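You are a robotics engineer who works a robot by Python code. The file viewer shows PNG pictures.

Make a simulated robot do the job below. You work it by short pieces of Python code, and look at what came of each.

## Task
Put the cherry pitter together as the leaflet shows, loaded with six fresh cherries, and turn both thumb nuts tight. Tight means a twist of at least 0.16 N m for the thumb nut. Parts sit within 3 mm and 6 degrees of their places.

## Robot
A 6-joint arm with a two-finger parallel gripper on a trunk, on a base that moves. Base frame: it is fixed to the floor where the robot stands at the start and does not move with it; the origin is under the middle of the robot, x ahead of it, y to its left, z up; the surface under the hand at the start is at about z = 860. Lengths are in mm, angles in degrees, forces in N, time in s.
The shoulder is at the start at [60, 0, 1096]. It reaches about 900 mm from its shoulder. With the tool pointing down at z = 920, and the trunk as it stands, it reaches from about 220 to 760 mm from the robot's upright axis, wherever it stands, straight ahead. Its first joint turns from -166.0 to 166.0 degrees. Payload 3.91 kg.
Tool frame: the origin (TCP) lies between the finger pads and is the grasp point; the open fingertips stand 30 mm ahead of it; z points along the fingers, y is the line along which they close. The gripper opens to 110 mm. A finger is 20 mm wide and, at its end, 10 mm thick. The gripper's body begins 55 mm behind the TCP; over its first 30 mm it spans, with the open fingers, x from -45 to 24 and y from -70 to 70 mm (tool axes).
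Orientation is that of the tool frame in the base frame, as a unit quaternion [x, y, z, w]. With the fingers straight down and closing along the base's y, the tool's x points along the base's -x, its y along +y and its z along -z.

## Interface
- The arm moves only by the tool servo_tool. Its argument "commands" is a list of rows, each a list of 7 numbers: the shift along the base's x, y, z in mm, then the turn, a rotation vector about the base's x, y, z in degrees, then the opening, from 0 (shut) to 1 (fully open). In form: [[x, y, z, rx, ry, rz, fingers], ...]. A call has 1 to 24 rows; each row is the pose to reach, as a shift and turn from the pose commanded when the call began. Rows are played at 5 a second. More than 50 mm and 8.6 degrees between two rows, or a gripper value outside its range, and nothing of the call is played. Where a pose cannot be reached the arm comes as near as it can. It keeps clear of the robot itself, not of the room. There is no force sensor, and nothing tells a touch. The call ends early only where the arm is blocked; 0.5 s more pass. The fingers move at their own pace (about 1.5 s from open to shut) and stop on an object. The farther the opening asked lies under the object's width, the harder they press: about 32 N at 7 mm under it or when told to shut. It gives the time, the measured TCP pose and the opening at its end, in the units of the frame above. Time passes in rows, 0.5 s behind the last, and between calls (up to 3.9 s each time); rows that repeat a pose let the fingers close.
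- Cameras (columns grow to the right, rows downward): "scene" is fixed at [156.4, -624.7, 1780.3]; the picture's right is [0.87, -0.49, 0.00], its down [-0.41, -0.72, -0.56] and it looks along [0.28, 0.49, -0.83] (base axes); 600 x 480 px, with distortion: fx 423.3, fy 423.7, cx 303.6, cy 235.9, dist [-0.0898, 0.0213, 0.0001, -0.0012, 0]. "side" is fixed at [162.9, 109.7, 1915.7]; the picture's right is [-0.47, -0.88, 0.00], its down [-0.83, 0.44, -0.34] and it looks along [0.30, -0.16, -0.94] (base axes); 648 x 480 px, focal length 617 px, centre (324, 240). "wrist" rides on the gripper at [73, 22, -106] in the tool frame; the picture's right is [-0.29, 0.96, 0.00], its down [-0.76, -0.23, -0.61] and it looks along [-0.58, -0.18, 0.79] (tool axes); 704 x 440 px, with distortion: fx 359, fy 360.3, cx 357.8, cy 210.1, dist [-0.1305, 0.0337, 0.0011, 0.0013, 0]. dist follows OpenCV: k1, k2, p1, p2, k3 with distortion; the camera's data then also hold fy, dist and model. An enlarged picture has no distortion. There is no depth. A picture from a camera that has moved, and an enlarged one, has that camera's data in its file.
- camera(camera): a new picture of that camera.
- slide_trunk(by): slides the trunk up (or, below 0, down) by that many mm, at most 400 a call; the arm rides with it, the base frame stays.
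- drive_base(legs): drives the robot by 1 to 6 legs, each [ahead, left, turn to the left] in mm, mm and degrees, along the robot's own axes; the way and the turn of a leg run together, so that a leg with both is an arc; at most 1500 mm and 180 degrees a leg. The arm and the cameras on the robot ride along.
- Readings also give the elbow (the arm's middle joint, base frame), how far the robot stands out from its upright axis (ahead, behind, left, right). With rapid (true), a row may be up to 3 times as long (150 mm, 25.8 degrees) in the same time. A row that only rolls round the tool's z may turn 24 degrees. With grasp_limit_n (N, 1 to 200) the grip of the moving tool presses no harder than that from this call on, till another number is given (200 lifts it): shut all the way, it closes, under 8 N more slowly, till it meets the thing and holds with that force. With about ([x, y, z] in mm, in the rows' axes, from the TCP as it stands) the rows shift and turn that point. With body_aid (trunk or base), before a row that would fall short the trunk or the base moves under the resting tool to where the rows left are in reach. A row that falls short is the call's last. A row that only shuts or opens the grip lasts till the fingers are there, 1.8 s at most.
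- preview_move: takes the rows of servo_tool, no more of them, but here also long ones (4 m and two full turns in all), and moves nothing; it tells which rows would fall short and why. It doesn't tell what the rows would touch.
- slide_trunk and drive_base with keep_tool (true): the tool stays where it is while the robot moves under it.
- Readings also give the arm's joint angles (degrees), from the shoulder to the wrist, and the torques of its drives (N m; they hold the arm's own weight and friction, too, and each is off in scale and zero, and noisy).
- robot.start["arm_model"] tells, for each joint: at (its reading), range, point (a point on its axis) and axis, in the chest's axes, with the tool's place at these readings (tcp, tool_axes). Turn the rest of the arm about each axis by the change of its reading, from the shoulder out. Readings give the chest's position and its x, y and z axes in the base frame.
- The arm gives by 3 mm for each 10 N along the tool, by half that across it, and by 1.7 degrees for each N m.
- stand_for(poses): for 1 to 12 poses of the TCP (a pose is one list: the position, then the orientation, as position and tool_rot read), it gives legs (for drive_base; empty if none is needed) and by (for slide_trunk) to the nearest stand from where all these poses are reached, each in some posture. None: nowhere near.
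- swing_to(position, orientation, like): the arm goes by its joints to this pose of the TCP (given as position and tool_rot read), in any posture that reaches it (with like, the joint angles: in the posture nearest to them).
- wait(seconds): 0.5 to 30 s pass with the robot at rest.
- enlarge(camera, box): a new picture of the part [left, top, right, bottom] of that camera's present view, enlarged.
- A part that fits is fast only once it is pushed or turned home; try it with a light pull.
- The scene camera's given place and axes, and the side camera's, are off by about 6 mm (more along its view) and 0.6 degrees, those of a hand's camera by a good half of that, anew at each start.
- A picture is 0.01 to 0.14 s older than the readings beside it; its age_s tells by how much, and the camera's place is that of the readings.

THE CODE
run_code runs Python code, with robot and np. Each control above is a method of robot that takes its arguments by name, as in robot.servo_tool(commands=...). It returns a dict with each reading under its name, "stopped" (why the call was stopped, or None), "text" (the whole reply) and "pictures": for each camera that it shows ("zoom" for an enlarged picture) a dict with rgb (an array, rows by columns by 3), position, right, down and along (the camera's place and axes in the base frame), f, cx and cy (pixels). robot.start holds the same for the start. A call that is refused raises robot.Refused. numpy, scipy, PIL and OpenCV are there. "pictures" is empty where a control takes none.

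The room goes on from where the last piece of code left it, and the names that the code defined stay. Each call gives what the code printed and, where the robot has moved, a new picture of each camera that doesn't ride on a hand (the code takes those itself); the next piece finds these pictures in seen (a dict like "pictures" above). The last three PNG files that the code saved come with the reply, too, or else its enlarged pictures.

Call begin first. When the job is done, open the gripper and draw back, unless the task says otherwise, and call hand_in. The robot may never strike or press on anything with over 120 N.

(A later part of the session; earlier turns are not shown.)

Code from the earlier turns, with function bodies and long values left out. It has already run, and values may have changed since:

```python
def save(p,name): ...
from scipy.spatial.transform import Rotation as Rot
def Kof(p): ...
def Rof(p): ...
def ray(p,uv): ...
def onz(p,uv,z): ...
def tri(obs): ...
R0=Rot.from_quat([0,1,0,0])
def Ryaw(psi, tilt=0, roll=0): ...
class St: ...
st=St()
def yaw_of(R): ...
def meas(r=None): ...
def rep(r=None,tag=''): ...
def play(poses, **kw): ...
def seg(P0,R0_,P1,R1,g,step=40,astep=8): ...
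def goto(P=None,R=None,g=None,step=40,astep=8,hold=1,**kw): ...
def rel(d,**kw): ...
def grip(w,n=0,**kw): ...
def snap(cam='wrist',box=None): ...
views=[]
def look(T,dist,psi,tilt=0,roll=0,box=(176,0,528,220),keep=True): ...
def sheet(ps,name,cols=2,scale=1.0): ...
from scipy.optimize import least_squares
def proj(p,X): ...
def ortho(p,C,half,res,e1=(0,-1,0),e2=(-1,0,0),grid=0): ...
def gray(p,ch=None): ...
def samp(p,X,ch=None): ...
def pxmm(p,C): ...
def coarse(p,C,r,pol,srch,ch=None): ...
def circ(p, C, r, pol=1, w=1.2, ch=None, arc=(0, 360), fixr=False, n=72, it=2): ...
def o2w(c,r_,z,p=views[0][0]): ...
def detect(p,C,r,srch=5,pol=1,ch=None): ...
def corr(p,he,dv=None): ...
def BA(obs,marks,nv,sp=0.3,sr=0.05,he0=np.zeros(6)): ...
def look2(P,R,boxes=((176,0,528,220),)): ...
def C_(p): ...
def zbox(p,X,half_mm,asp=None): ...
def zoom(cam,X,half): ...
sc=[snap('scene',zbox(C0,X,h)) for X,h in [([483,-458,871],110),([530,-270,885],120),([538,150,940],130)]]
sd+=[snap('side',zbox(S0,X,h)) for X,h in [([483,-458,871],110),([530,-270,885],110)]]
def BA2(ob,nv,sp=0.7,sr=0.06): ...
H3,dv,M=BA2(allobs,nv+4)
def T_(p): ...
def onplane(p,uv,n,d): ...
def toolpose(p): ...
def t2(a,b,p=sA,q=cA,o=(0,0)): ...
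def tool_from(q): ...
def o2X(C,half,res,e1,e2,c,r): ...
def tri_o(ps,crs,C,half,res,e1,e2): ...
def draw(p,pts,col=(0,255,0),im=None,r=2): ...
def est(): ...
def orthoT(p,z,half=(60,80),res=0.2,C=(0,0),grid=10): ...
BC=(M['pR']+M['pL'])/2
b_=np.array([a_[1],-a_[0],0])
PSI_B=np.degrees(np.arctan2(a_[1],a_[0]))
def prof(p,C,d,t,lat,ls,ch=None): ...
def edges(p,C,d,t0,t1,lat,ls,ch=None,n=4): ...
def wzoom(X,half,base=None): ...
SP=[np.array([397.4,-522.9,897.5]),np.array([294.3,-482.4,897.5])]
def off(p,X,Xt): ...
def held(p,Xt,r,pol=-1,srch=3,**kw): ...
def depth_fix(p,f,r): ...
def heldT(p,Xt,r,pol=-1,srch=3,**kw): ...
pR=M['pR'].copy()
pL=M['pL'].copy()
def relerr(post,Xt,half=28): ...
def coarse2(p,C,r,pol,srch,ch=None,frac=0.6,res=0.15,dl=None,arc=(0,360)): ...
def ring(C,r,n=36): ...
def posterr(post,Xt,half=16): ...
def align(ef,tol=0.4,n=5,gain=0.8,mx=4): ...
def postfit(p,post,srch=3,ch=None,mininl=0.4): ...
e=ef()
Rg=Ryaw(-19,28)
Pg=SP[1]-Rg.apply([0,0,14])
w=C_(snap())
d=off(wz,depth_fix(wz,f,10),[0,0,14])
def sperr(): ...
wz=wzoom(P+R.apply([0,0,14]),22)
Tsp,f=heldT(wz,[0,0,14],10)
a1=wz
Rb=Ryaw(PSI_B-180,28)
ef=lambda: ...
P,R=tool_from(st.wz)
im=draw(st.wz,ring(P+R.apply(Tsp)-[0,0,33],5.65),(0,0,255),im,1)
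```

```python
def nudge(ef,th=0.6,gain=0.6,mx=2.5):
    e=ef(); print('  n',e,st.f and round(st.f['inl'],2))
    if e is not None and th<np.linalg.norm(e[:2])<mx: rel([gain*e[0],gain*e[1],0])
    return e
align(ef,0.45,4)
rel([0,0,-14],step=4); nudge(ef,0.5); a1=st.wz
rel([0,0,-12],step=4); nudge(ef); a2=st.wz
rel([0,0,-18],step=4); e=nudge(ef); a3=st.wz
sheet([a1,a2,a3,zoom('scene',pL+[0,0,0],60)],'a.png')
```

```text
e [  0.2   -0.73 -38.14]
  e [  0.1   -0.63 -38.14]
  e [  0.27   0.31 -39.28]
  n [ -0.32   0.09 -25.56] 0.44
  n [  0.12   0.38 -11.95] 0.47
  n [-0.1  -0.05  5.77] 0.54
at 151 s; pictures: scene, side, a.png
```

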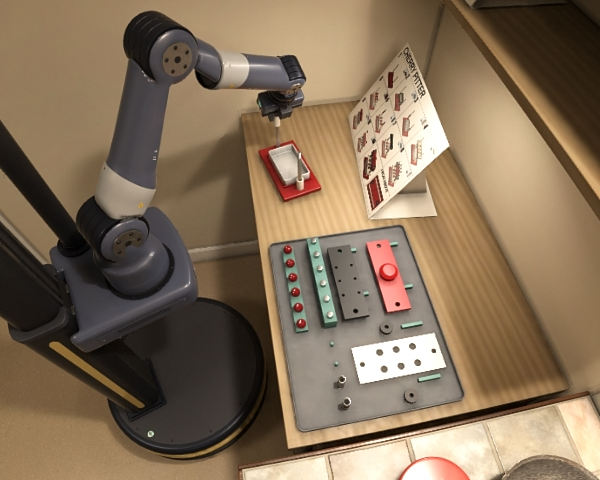

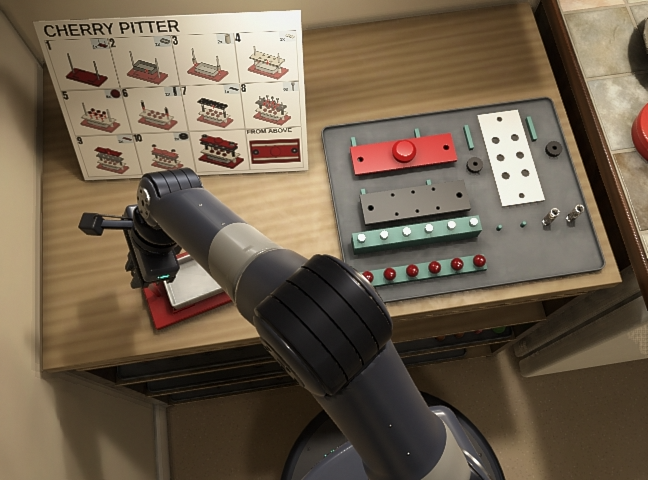

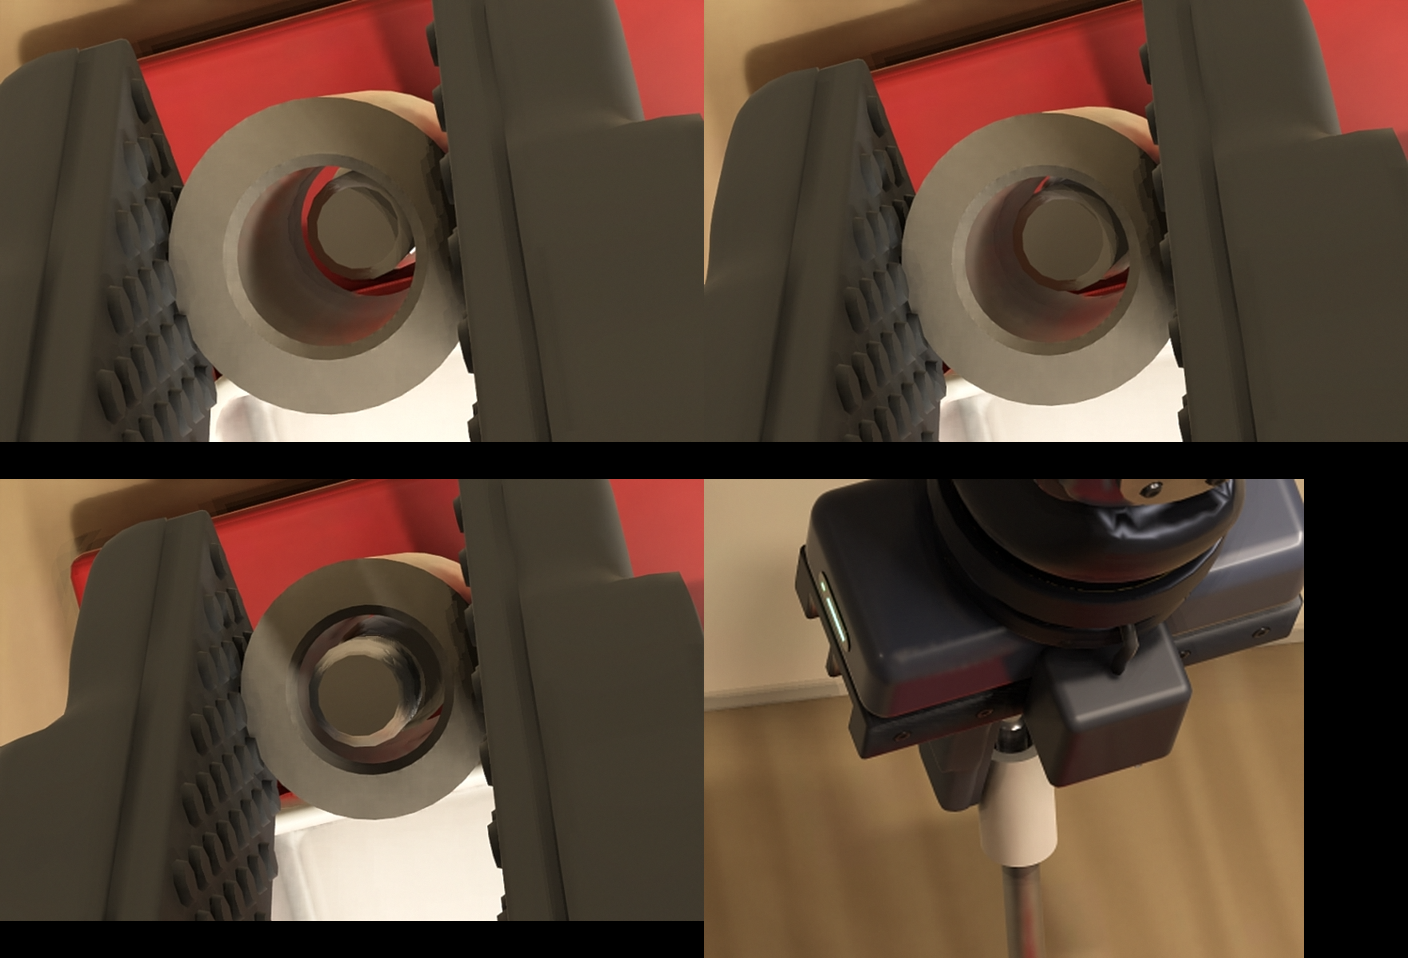

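```python
for dz in (-30,-30,-24):
    rel([0,0,dz],step=6); e=nudge(ef)
X=est()[0]+st.R.apply(Tsp); print(X)
rel([0,0,911.5-X[2]],step=4); print(est()[0]+st.R.apply(Tsp)); grip(36)
rel([0,0,60],step=20); rel([0,0,115])
goto([480,-100,1120],Ryaw(-60),g=1)
a1=zoom('scene',BC+[0,0,900],90)
WC=(M['w0']+M['w7'])/2; uw=M['w0']-M['w7']; uw[2]=0; uw/=np.linalg.norm(uw); vw=np.array([-uw[1],uw[0],0]); PSI_W=np.degrees(np.arctan2(uw[1],uw[0])); print(WC,PSI_W)
goto(WC+[0,0,120],PSI_W,hold=2)
w=C_(snap()); wz=C_(snap(box=(150,0,560,256)))
sheet([a1,w,ortho(wz,WC,(90,110),0.4,-vw,-uw,grid=10)],'a.png',3)
for s in (-1,1): print(s,'len',edges(wz,WC,s*uw,90,102,vw,range(-20,20,2)),'wid',edges(wz,WC,s*vw,34,46,uw,range(-50,0,2)))
```

```text
n [-0.24 -0.49 34.64] 0.65
  n [-0.6  -0.06 65.04] 0.85
  n [-0.6   0.11 89.78] 0.44
[546.18 231.27 924.36]
[545.17 230.18 911.61]
[ 483.38 -461.25  871.15] -19.375207505291396
code25:4: RuntimeWarning: Mean of empty slice
  def prof(p,C,d,t,lat,ls,ch=None): return np.nanmean([samp(p,np.array(C)+t[:,None]*d+l*lat,ch) for l in ls],0)
-1 len [] wid [(38.76, 18), (39.48, -207), (40.28, 13), (42.36, 16)]
1 len [(95.64, 8), (96.8, -159), (97.92, 10)] wid [(39.2, 11), (39.72, 18), (40.36, -239), (41.12, 18)]
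at 166 s; pictures: scene, side
```

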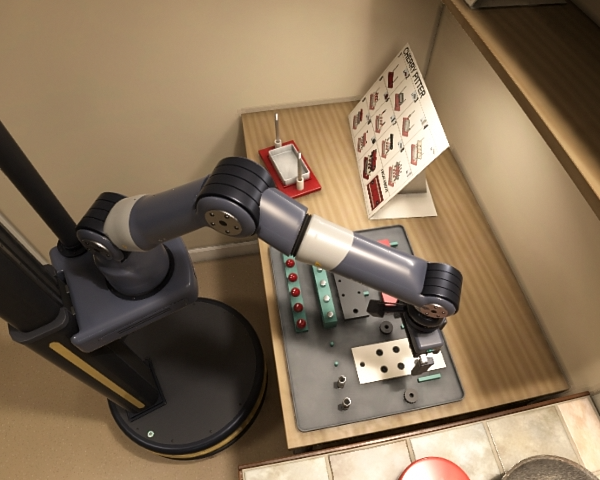

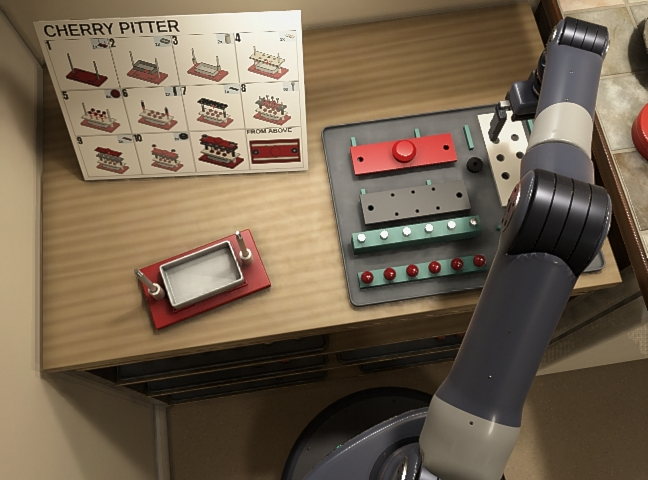

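```python
sheet([a1,w,ortho(wz,WC,(90,110),0.4,-vw,-uw,grid=10)],'a.png',2)
n1=tri([(C_(views[0][1]),(305,297)),(C_(sd[1]),(836-648,747-480)),(C_(sc[0]),(255,110))]); print('nut1',n1,(n1[0]-WC)@uw,(n1[0]-WC)@vw)
n2=np.array([457.4,-541.86,877.9]); print((n2-WC)@uw,(n2-WC)@vw)
```

```text
nut1 (array([ 499.84, -390.67,  878.07]), [0.34, 0.25, 0.17]) -7.88880965831495 72.04460788967552
2.2339255373769467 -84.6589713819061
at 166 s; pictures: a.png
```

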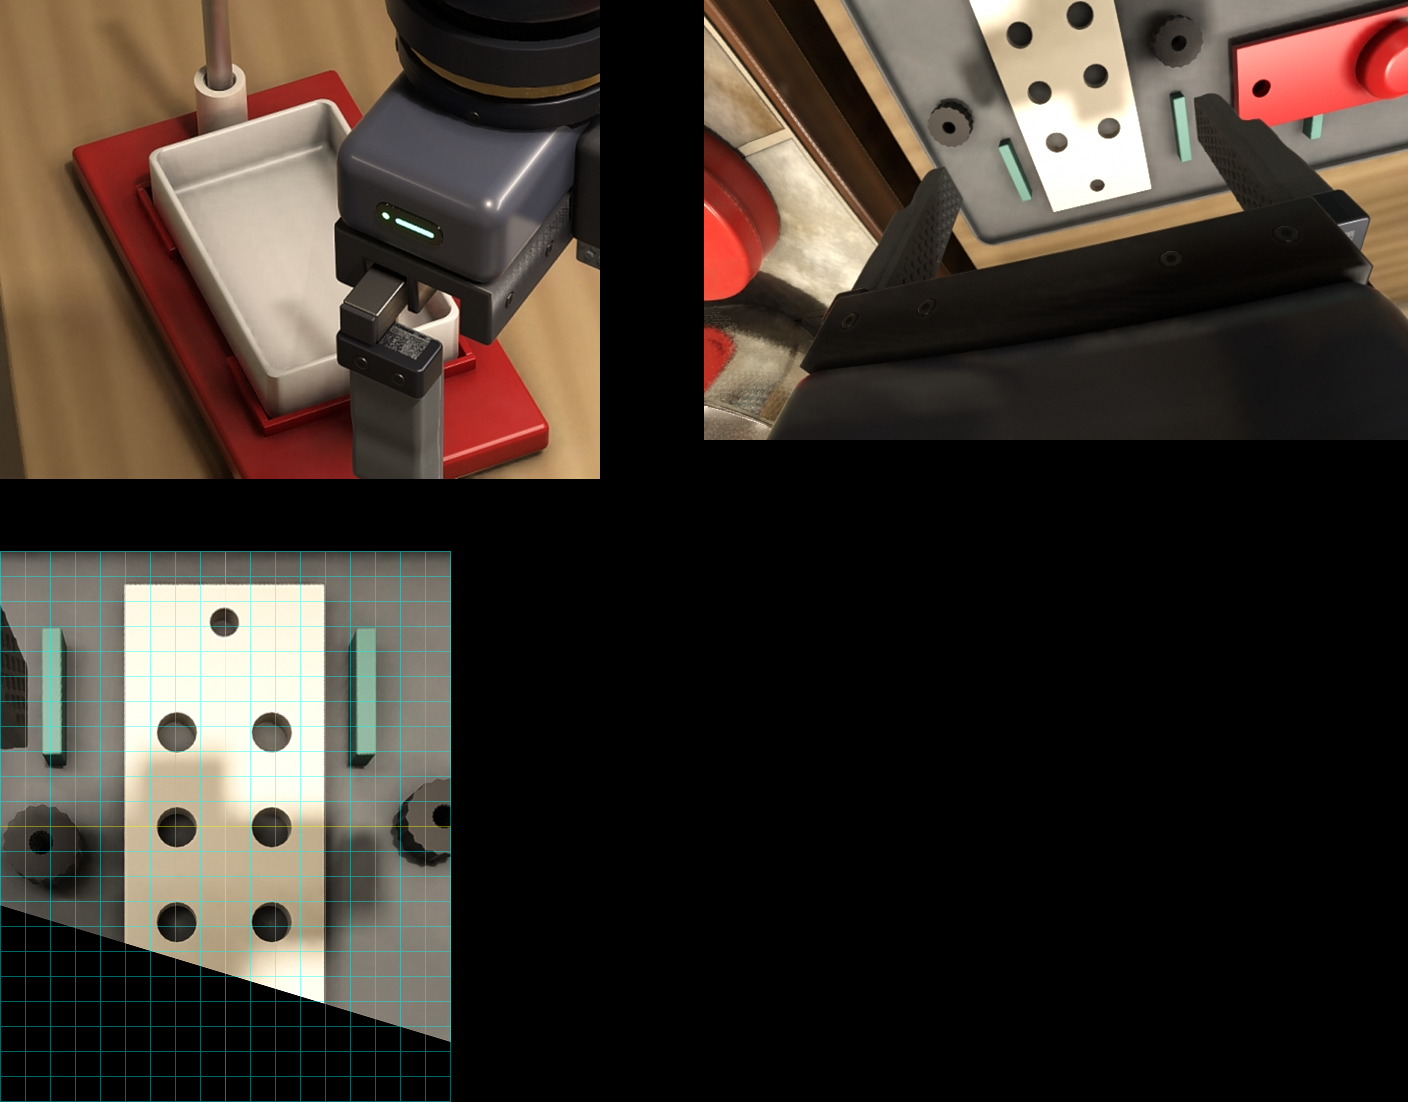

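```python
# plate frame: x along the plate, z up, origin top centre
WH=[((x,y),7.93) for x in (-38,0,38) for y in (-19,19)]+[((-82,0),5.73),((82,0),5.73)]
BH=[((x,y),3.5) for x in (-38,0,38) for y in (-19,19)]+[((-82,0),5.7),((82,0),5.7)]
def fit_plate(ps,model,C,R,srch=3,ch=None,tilt_sd=1.0,pol=1,verbose=False,z_sd=5):
    if isinstance(ps,dict): ps=[ps]
    C=np.array(C,float); ob=[]
    for p in ps:
        for (x,y),r in model:
            X=C+R.apply([x,y,0]); uv=proj(p,X); h,w_=p['rgb'].shape[:2]
            if not(0<uv[0]<w_ and 0<uv[1]<h): continue
            c,s=coarse(p,X,r,pol,srch,ch)
            if s<0.06: continue
            f=circ(p,c,r,pol,w=0.6,ch=ch)
            if f is None or f['inl']<0.6 or abs(f['r']-r)>0.35: continue
            ob.append((p,np.array([x,y,0.]),proj(p,f['C']),f['r']-r))
    if len(ob)<2: return None
    def res(x):
        Rn=Rot.from_rotvec(x[3:],degrees=True)*R
        return np.concatenate([(proj(p,C+x[:3]+Rn.apply(m))-uv)/0.15 for p,m,uv,_ in ob]+[x[3:5]/tilt_sd,[x[2]/z_sd]])
    o=least_squares(res,np.zeros(6),loss='soft_l1'); x=o.x
    if verbose: print('   holes',[tuple(int(v) for v in m[:2]) for _,m,_,_ in ob],'rms',np.sqrt(np.mean(o.fun[:-3]**2))*0.15,'dr',np.round([d for *_,d in ob],2))
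    return C+x[:3],Rot.from_rotvec(x[3:],degrees=True)*R
def Rz(a): return Rot.from_euler('z',a,degrees=True)
def ypr(R): return R.as_euler('ZYX',degrees=True)
goto(WC-28*uw+[0,0,60],PSI_W,g=88/110,hold=2)
def wplate(C,R,model=WH,box=(200,0,520,260),**kw):
    wz=C_(snap(box=box)); st.wz=wz
    C1,R1=fit_plate(wz,model,C,R,**kw); P,Rt=tool_from(wz)
    return C1,R1,P,Rt
C1,R1,P,Rt=wplate(WC,Rz(PSI_W),verbose=True); print(C1,ypr(R1),Rt.inv().apply(C1-P),ypr(R1*(Rt*R0.inv()).inv()))
save(st.wz,'a.png')
wz=wzoom(M['w0'],20); save(wz,'b.png')
```

```text
holes [(-38, -19), (-38, 19), (0, -19), (0, 19), (38, -19), (38, 19), (-82, 0)] rms 0.027133266772467024 dr [-0.02 -0.01 -0.02 -0.01 -0.03 -0.03  0.01]
[ 483.56 -461.18  870.54] [-19.31  -0.02  -0.05] [-29.98  -0.92  59.25] [ 0.03 -0.12 -0.12]
at 168 s; pictures: scene, side, a.png, b.png
```

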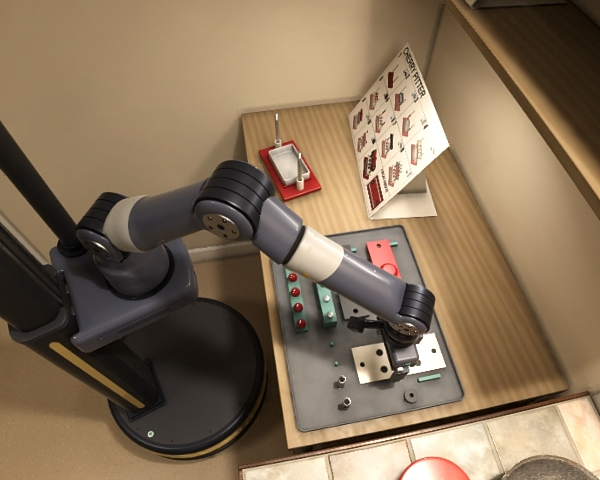

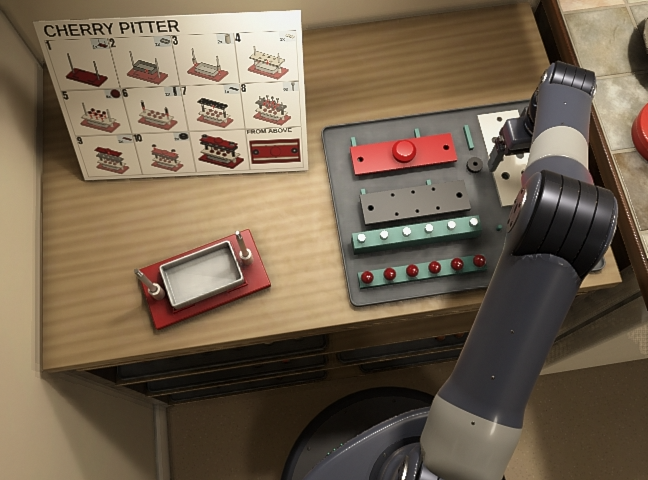

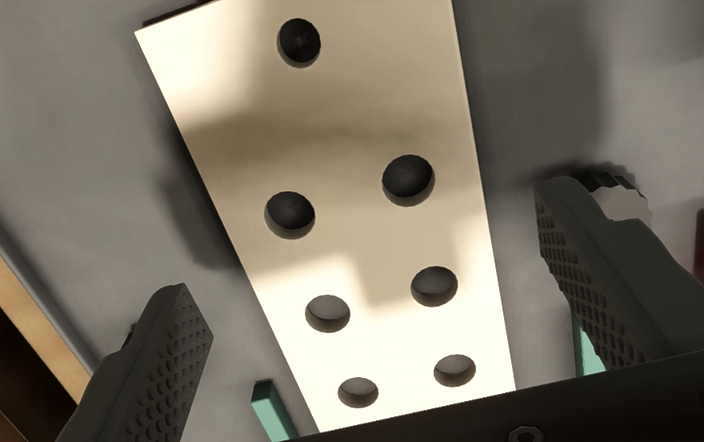

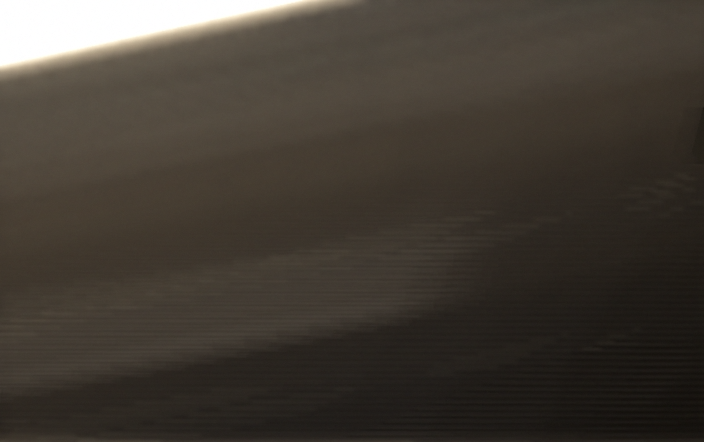

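```python
X=C1+R1.apply([38,19,0]); wz=wzoom(X,14)
d=X-wz['position']; h=-d[2]; d[2]=0; L=np.linalg.norm(d); d/=L
ed=edges(wz,X,d,-10,10,np.array([-d[1],d[0],0]),[-0.3,0,0.3]); print(ed)
for t,g in ed: print(t, h*((L+7.93)/(L+t)-1))
save(wz,'a.png')
```

```text
[(-7.96, -431), (1.04, -114), (1.68, 115), (8.04, 298)]
-7.96 20.32103946064036
1.04 8.250787769295687
1.68 7.450681372374886
8.04 -0.12551487879011083
at 168 s; pictures: a.png
```

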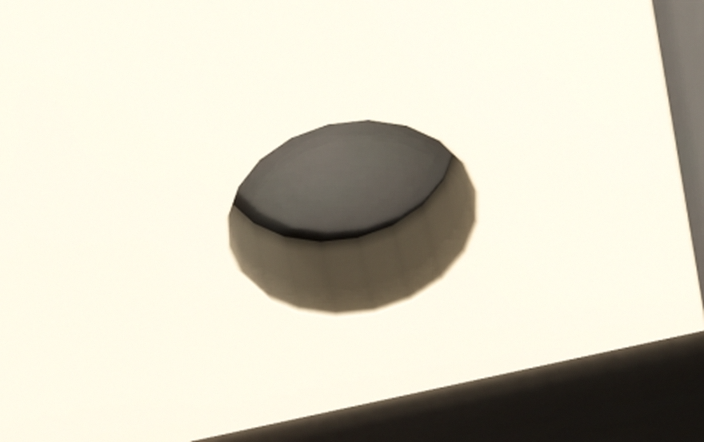

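```python
def perr(C,R,Xt,model=WH,**kw):
    C1,R1,P,Rt=wplate(C,R,model,**kw); return C1-(P+Rt.apply(Xt))
ef=lambda: perr(WC,Rz(PSI_W),[-28,0,23.5])
e=ef(); rel([e[0],e[1],e[2]+10],step=10,hold=2)
e=align(ef,0.6,3); rel([0,0,e[2]+2],step=3,hold=2); e=ef(); print(e)
rel([0.5*e[0],0.5*e[1],e[2]],hold=2); e=ef(); print(e)
save(st.wz,'a.png')
```

```text
e [-0.71  0.28 -9.41]
  e [-0.31  0.52 -9.67]
  e [-0.35 -0.01 -9.45]
[-0.9  -0.11 -1.56]
[-0.1  -0.21 -0.27]
at 173 s; pictures: scene, side, a.png
```

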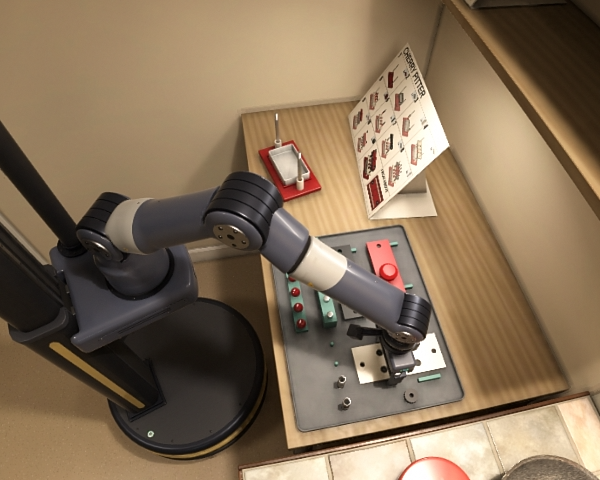

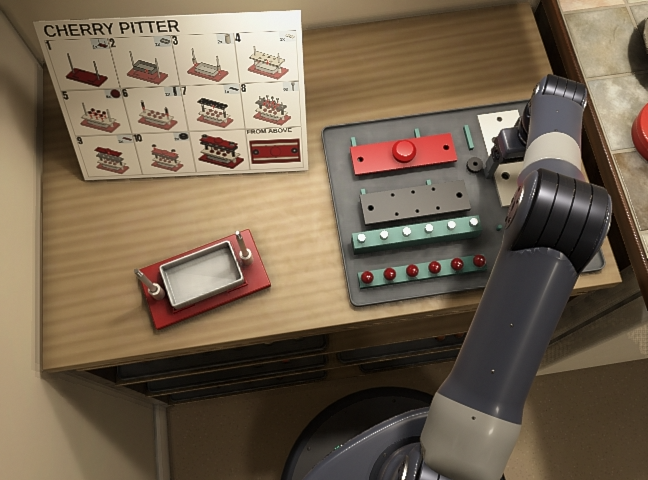

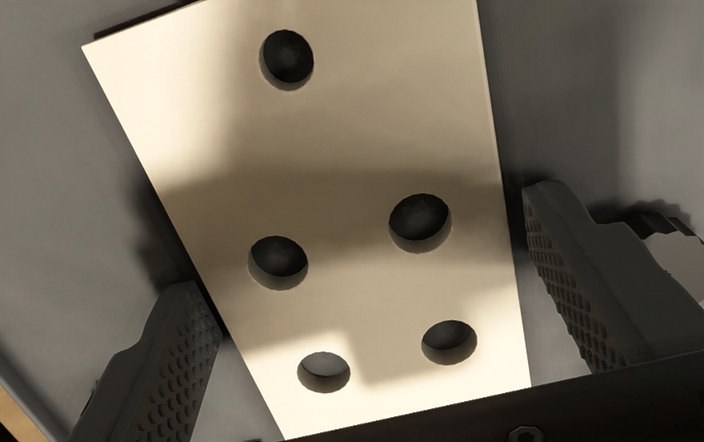

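```python
grip(0,grasp_limit_n=30); st.last=robot.wait(seconds=0.5); rep()
# plate pose in hand: centre Tc (tool frame) and rotation Q with R_plate = R_tool*Q
Tc=np.array([-28,0,23.7]); Q=R0.inv()
def inhand(model,upd=True,**kw):
    global Tc,Q
    wz=C_(snap(box=kw.pop('box',(200,0,520,260)))); st.wz=wz; P,Rt=tool_from(wz)
    o=fit_plate(wz,model,P+Rt.apply(Tc),Rt*Q,**kw)
    if o is None: print('no plate fit'); return None
    tc,q=Rt.inv().apply(o[0]-P),Rt.inv()*o[1]; print('  inhand',tc,ypr(R0*q))
    if upd: Tc,Q=tc,q
    return tc,q
inhand(WH,verbose=True)
rel([0,0,5],step=2.5); inhand(WH,verbose=True)
rel([0,0,45],step=12); inhand(WH,verbose=True); rep()
save(st.wz,'a.png')
```

```text
t 174.3 P [ 456.9 -450.3  895.3] err [-0.29  2.56 -1.08] yaw -19.23 roterr [ 0.09 -0.13  0.15] w 79.6 stopped None
   holes [(-38, -19), (-38, 19), (0, -19), (0, 19), (-82, 0)] rms 0.032087814442403724 dr [-0.02 -0.04 -0.02 -0.    0.03]
  inhand [-28.25  -0.04  24.17] [ 0.02  0.   -0.12]
   holes [(-38, -19), (-38, 19), (0, -19), (0, 19), (-82, 0)] rms 0.06299349148069397 dr [-0.01 -0.03  0.02  0.03  0.06]
  inhand [-28.3   -0.04  24.2 ] [ 0.04 -0.13 -0.11]
   holes [(-38, -19), (-38, 19), (0, -19), (0, 19), (-82, 0)] rms 0.16680637309493643 dr [ 0.01 -0.01 -0.01  0.04  0.15]
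  inhand [-28.37  -0.05  24.33] [ 0.09 -0.14 -0.09]
 t 176.3 P [ 457.7 -451.5  944.5] err [ 0.51  1.36 -1.88] yaw -19.23 roterr [ 0.11 -0.02  0.15] w 79.6 stopped None
at 176 s; pictures: scene, side, a.png
```

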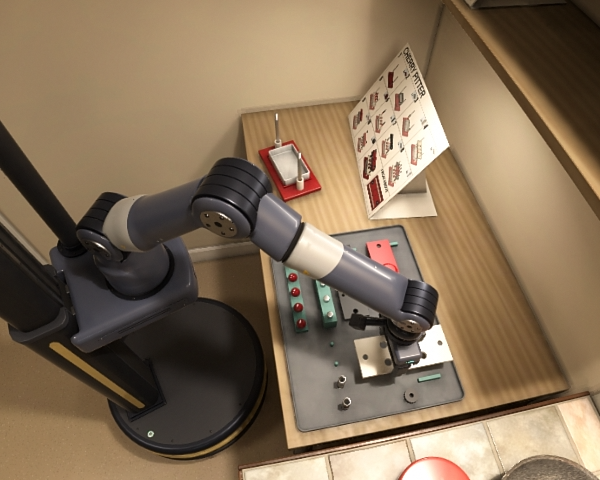

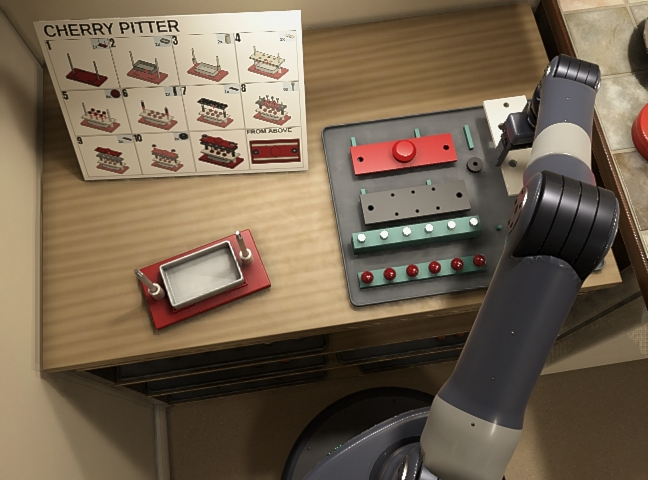

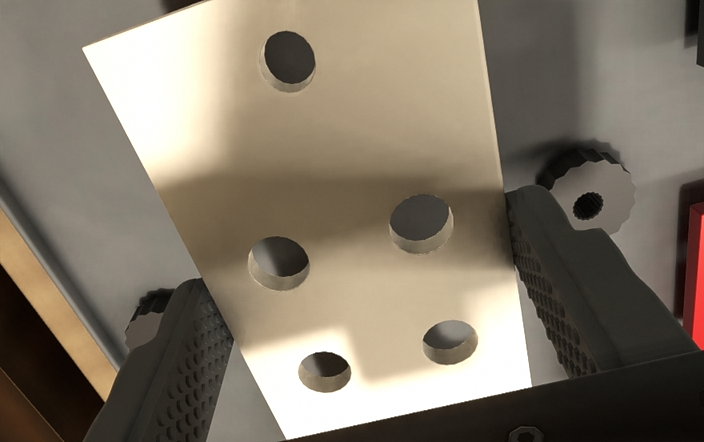

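```python
Tc=np.array([-28.3,-0.04,24.2]); Q=R0.inv()*Rz(0.03)
rel([0,0,150],step=25)
def tool_for(C,Rp):
    Rt=Rp*Q.inv(); return np.array(C)-Rt.apply(Tc),Rt
Pt,Rt=tool_for(BC+[0,0,1027.5],Rz(PSI_B-180))
goto([490,-200,1095],-55,step=25); goto(Pt+[0,0,40],Rt,step=25); goto(Pt,step=10,hold=2); rep()
Th=Tc+Q.apply([-82,0,0])
ef=lambda: posterr(pL,Th)
print(ef(),st.f); a1=st.wz
cz=zoom('scene',pR+[0,0,5],45)
inhand(WH,upd=False,verbose=True)
sheet([a1,cz,st.wz],'a.png')
```

```text
t 187.1 P [ 540.5  178.9 1051.2] err [-0.38  1.07 -0.5 ] yaw -95.51 roterr [-0.16  0.01  0.23] w 79.6 stopped None
[  0.14  -0.93 -10.23] {'C': array([ 546.51,  231.64, 1014.31]), 'r': 3.0, 'inl': 0.5277777777777778, 'med': 0.04749749582253848, 'score': 0.5277777777777778}
   holes [(-38, -19), (-38, 19), (0, -19), (0, 19), (-82, 0)] rms 0.016989690414851332 dr [0.12 0.15 0.08 0.1  0.13]
  inhand [-28.36  -0.01  24.19] [-0.01  0.25 -0.18]
at 187 s; pictures: scene, side, a.png
```

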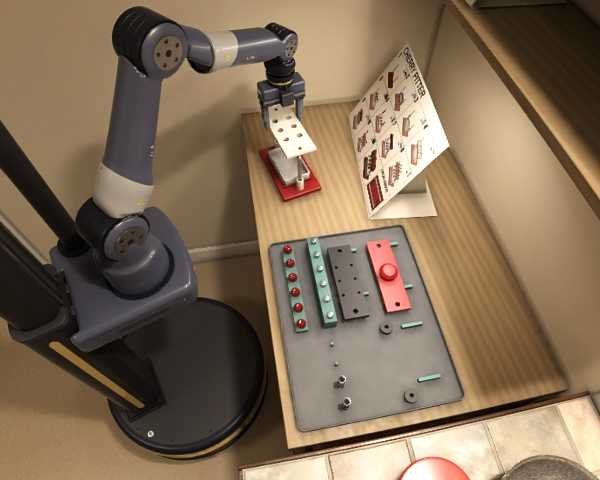

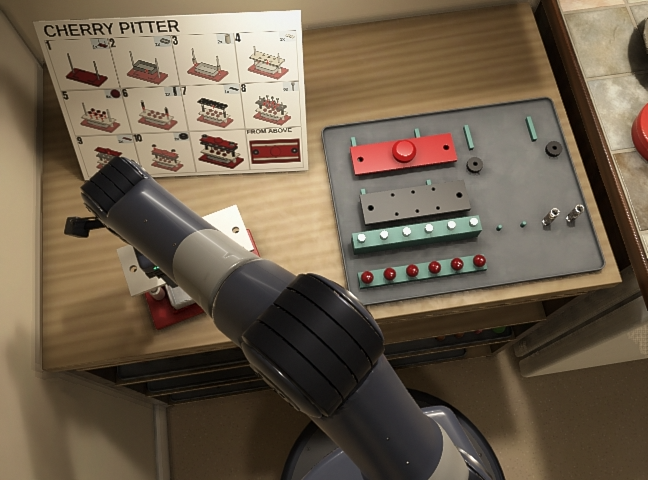

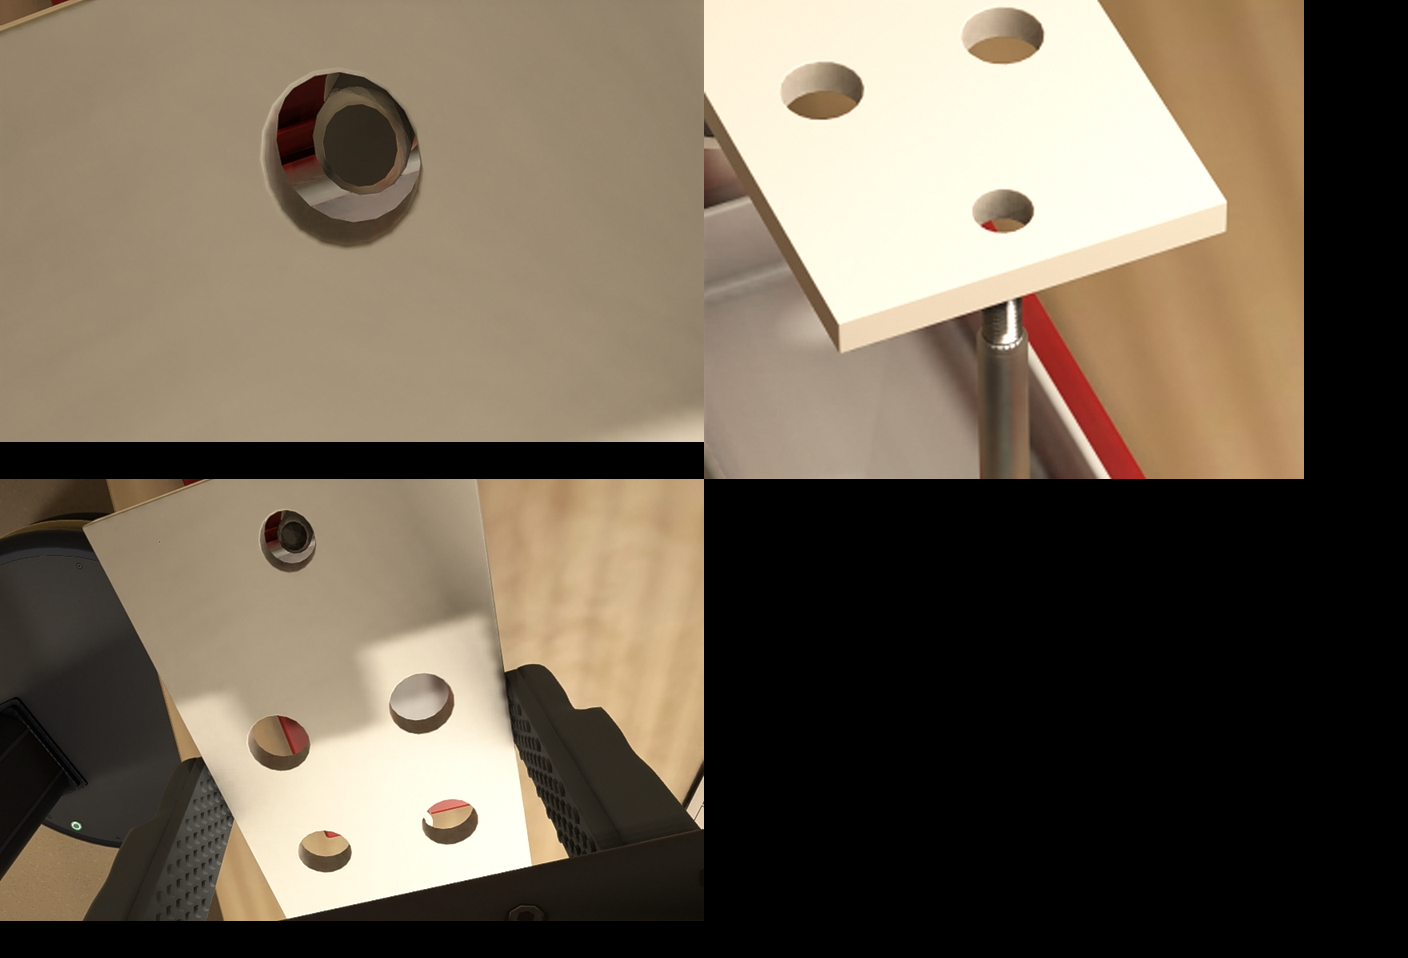

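```python
sdb=C_(sd[0]); scb=C_(sc[2])
for n in ('pR','pL'):
    fs=[postfit(p,M[n],1.5) for p in (sdb,scb)]
    print(n,[None if f is None else (f['C']-M[n],round(f['inl'],2)) for f in fs])
def farhole(X,r=5.73,ch=None,cams=('side','scene')):
    ob=[]
    for cam in cams:
        p=zoom(cam,X,40); c,s=coarse(p,X,r,1,4,ch); f=circ(p,c,r,1,w=0.6,ch=ch)
        if f and f['inl']>0.6 and abs(f['r']-r)<0.4: ob.append((p,proj(p,f['C'])))
    if len(ob)==2: 
        Y,res=tri(ob); return Y
    if len(ob)==1: return onz(ob[0][0],ob[0][1],X[2])
def plate_err():
    e=ef(); P,Rt=tool_from(st.wz); Xf=P+Rt.apply(Tc+Q.apply([82,0,0])); Y=farhole(Xf)
    e2=pR-Y if Y is not None else None
    print('  near',e,'far',e2,'pred far',pR-Xf)
    return e,e2
e,e2=plate_err()
```

```text
pR [(array([-0.19,  0.14,  0.  ]), 1.0), (array([-0.49, -0.21,  0.  ]), 0.67)]
pL [(array([1.01, 0.45, 0.  ]), 0.71), (array([1.38, 1.91, 0.  ]), 0.79)]
  near [  0.14  -0.94 -10.23] far [ -0.7   -0.96 -11.85] pred far [ -0.38  -1.31 -10.4 ]
at 187 s; pictures: 378_zoom.png, 379_zoom.png, 380_zoom.png
```

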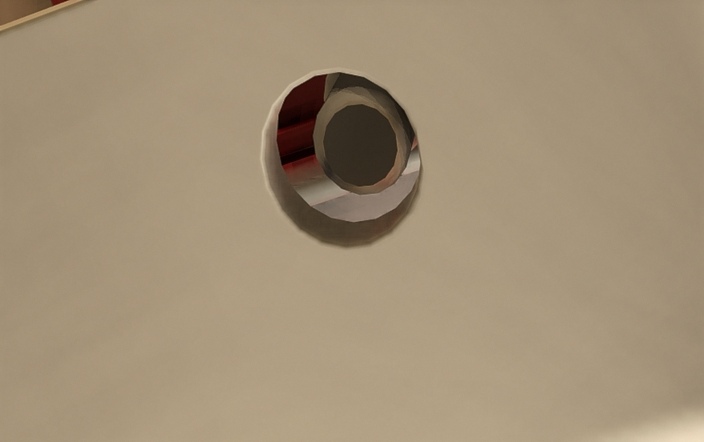

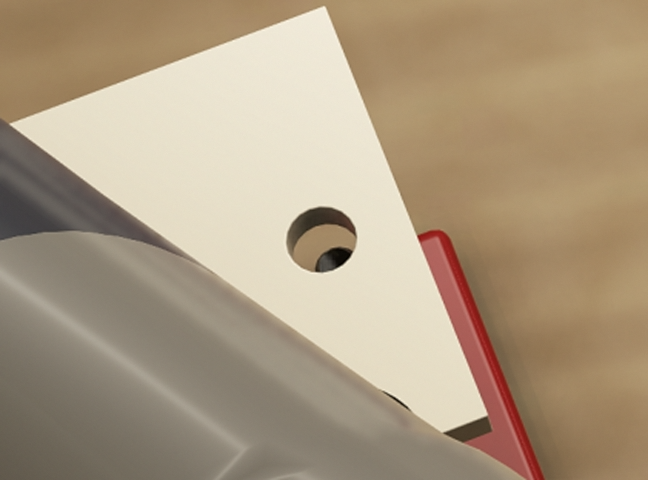

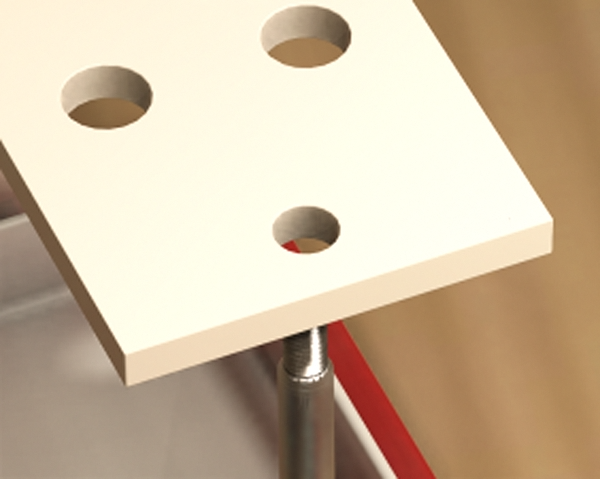

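```python
pR=M['pR']+[-0.2,0.1,0]
def pcorrect(e,e2,gain=0.8):
    t=(e+e2)/2; th=np.degrees((e2-e)@b_/164)
    Cp=st.P+st.R.apply(Tc); Rn=Rz(gain*th)*st.R
    goto(Cp+gain*np.array([t[0],t[1],0])-Rn.apply(Tc),Rn)
def palign(tol=0.45,n=4,gain=0.8):
    for k in range(n):
        e,e2=plate_err()
        if e is None or e2 is None: raise RuntimeError('no fit')
        m=max(np.linalg.norm(e[:2]),np.linalg.norm(e2[:2]))
        if m<tol or k==n-1: break
        if m>3: raise RuntimeError('large')
        pcorrect(e,e2,gain)
    return e,e2
e,e2=palign(0.5)
rel([0,0,-12],step=3,hold=2); e,e2=plate_err()
sheet([st.wz,zoom('scene',pR,40)],'a.png')
```

```text
near [  0.37  -0.72 -10.23] far [ -0.9   -0.86 -11.85] pred far [ -0.58  -1.21 -10.4 ]
  near [ -0.89  -1.01 -11.54] far [ -0.29  -0.84 -11.52] pred far [  0.78  -0.13 -12.05]
  near [  0.27   0.23 -12.05] far [  0.78   0.33 -12.19] pred far [ -0.74   1.22 -12.79]
  near [ -0.82  -0.72 -12.03] far [ -0.2   -0.52 -12.18] pred far [ -0.26  -0.33 -12.43]
  near [-0.82  0.04  1.75] far [-0.3   0.12  0.95] pred far [-0.04  0.18  1.1 ]
at 190 s; pictures: scene, side, a.png
```

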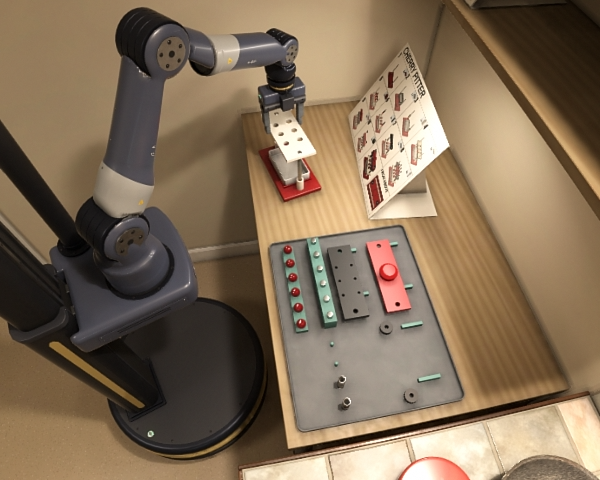

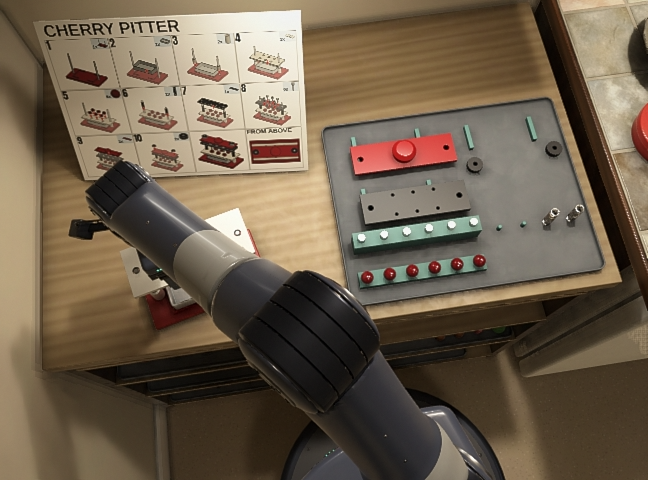

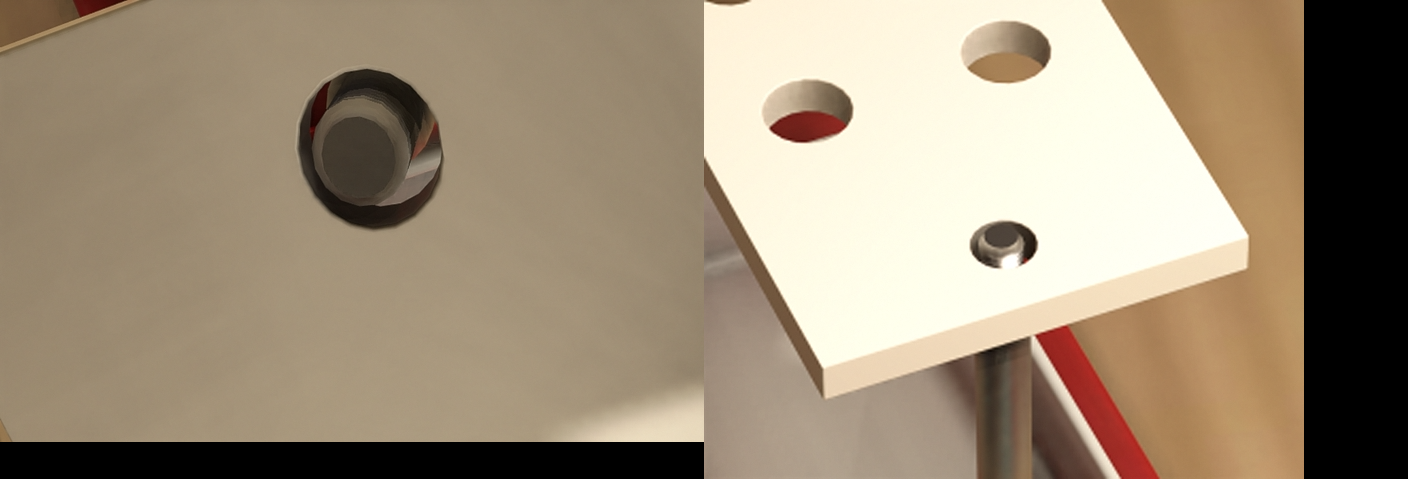

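```python
def pstep(e,e2,dz,gain=0.45,step=3):
    t=(e+e2)/2; th=np.degrees((e2-e)@b_/164)
    Cp=st.P+st.R.apply(Tc); Rn=Rz(gain*th)*st.R
    goto(Cp+gain*np.array([t[0],t[1],0])+[0,0,dz]-Rn.apply(Tc),Rn,step=step,hold=1)
    return plate_err()
e,e2=pstep(e,e2,-5)
e,e2=pstep(e,e2,-3)
e,e2=pstep(e,e2,-4,step=2); inhand(WH,upd=False); rep()
sheet([st.wz,zoom('scene',pR-[0,0,15],40)],'a.png')
```

```text
near [-0.09  0.19  5.42] far [-0.77  0.44  5.25] pred far [-1.02  0.3   5.25]
  near [ 0.86 -0.24  7.48] far [0.15 0.09 7.55] pred far [-0.32  0.6   7.07]
  near [-0.77 -0.15 12.83] far [-0.24 -0.09 12.1 ] pred far [ 0.05  0.52 12.29]
  inhand [-28.36   0.    24.19] [ 0.09  0.26 -0.04]
 t 192.6 P [ 541.6  178.1 1026.7] err [ 1.1  1.3 -1. ] yaw -96.00 roterr [-0.23  0.26 -0.06] w 79.6 stopped None
at 193 s; pictures: scene, side, a.png
```

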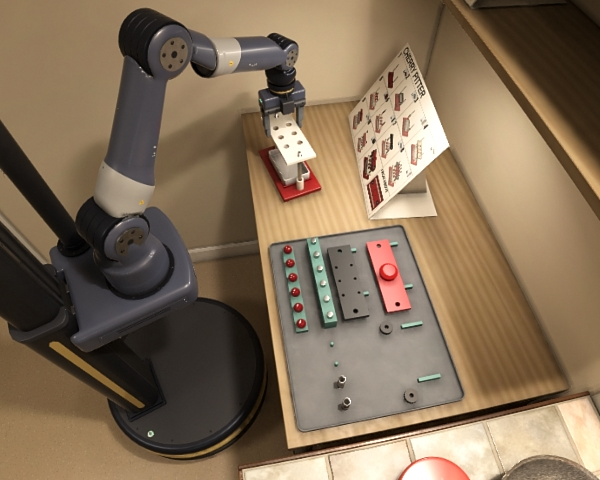

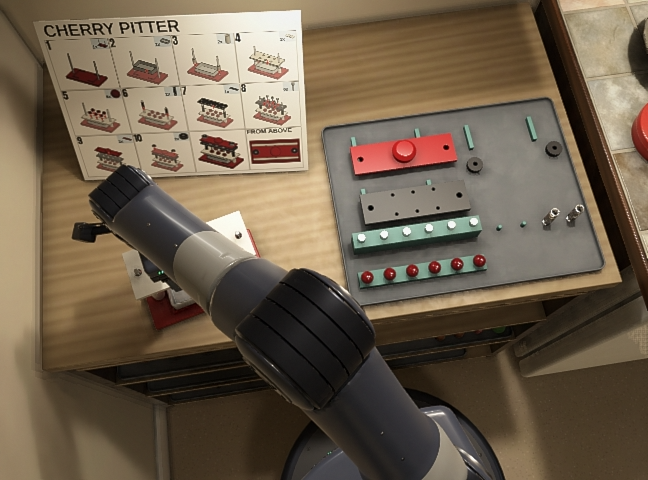

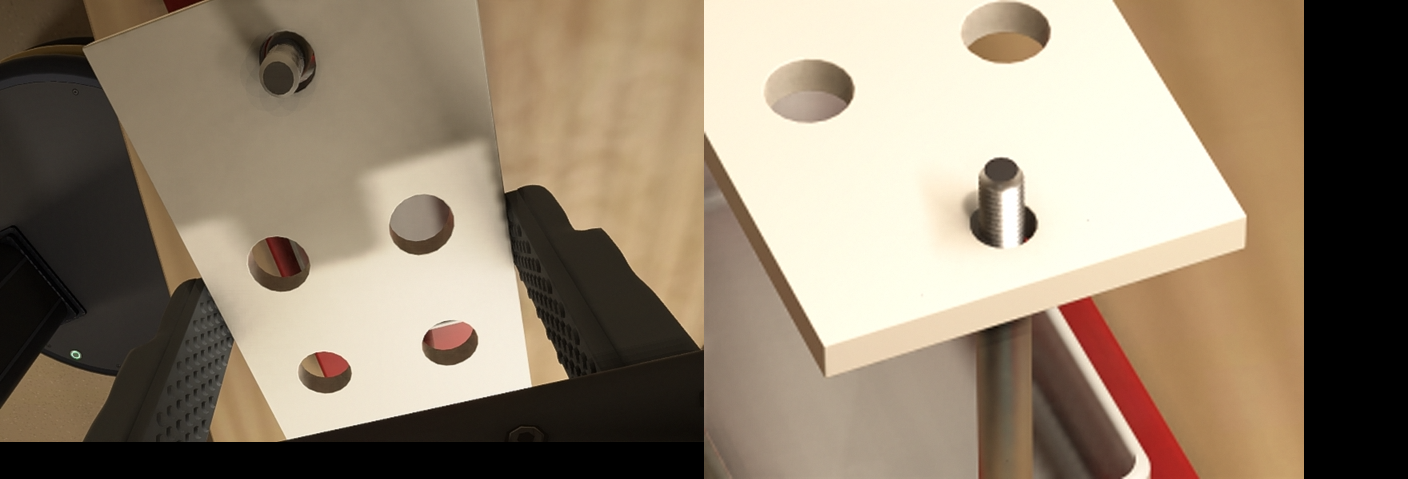

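```python
def safe(e,e2):
    if e is None or np.linalg.norm(e[:2])>2: e=np.zeros(3) if e2 is None else e2*[1,1,0]
    if e2 is None or np.linalg.norm(e2[:2])>2: e2=e
    return e,e2
for dz in (-8,-20,-25,-22):
    e,e2=pstep(*safe(e,e2),dz,gain=0.3,step=4); o=inhand(WH,upd=False)
    if o is not None and (abs(o[0][2]-Tc[2])>1.0): print('slip'); break
rep(); print(est()[0]+st.R.apply(Tc))
sheet([st.wz,zoom('scene',pR-[0,0,90],50)],'a.png')
```

```text
near [ 0.28  0.1  20.64] far [ 0.87  0.26 20.55] pred far [ 0.98 -0.13 20.36]
  inhand [-28.32  -0.    24.13] [ 0.03  0.25 -0.09]
  near [ 0.25 -0.48 41.74] far [ 0.78 -0.42 40.52] pred far [ 2.43 -0.08 41.34]
  inhand [-28.46  -0.03  24.31] [ 0.1   0.14 -0.03]
  near [-0.15 -0.04 66.47] far [ 0.58  0.22 65.76] pred far [ 1.93 -0.03 66.42]
  inhand [-28.34  -0.03  24.15] [-0.02  0.22 -0.23]
  near [-0.42 -1.07 86.88] far [ 0.04 -0.2  86.76] pred far [ 1.06 -0.25 86.76]
  inhand [-28.37  -0.03  24.18] [-0.03  0.13 -0.21]
 t 198.4 P [541.  178.7 951.8] err [ 0.38  1.97 -0.9 ] yaw -95.59 roterr [-0.07  0.25  0.1 ] w 79.6 stopped None
[537.38 150.3  927.54]
at 198 s; pictures: scene, side, a.png
```

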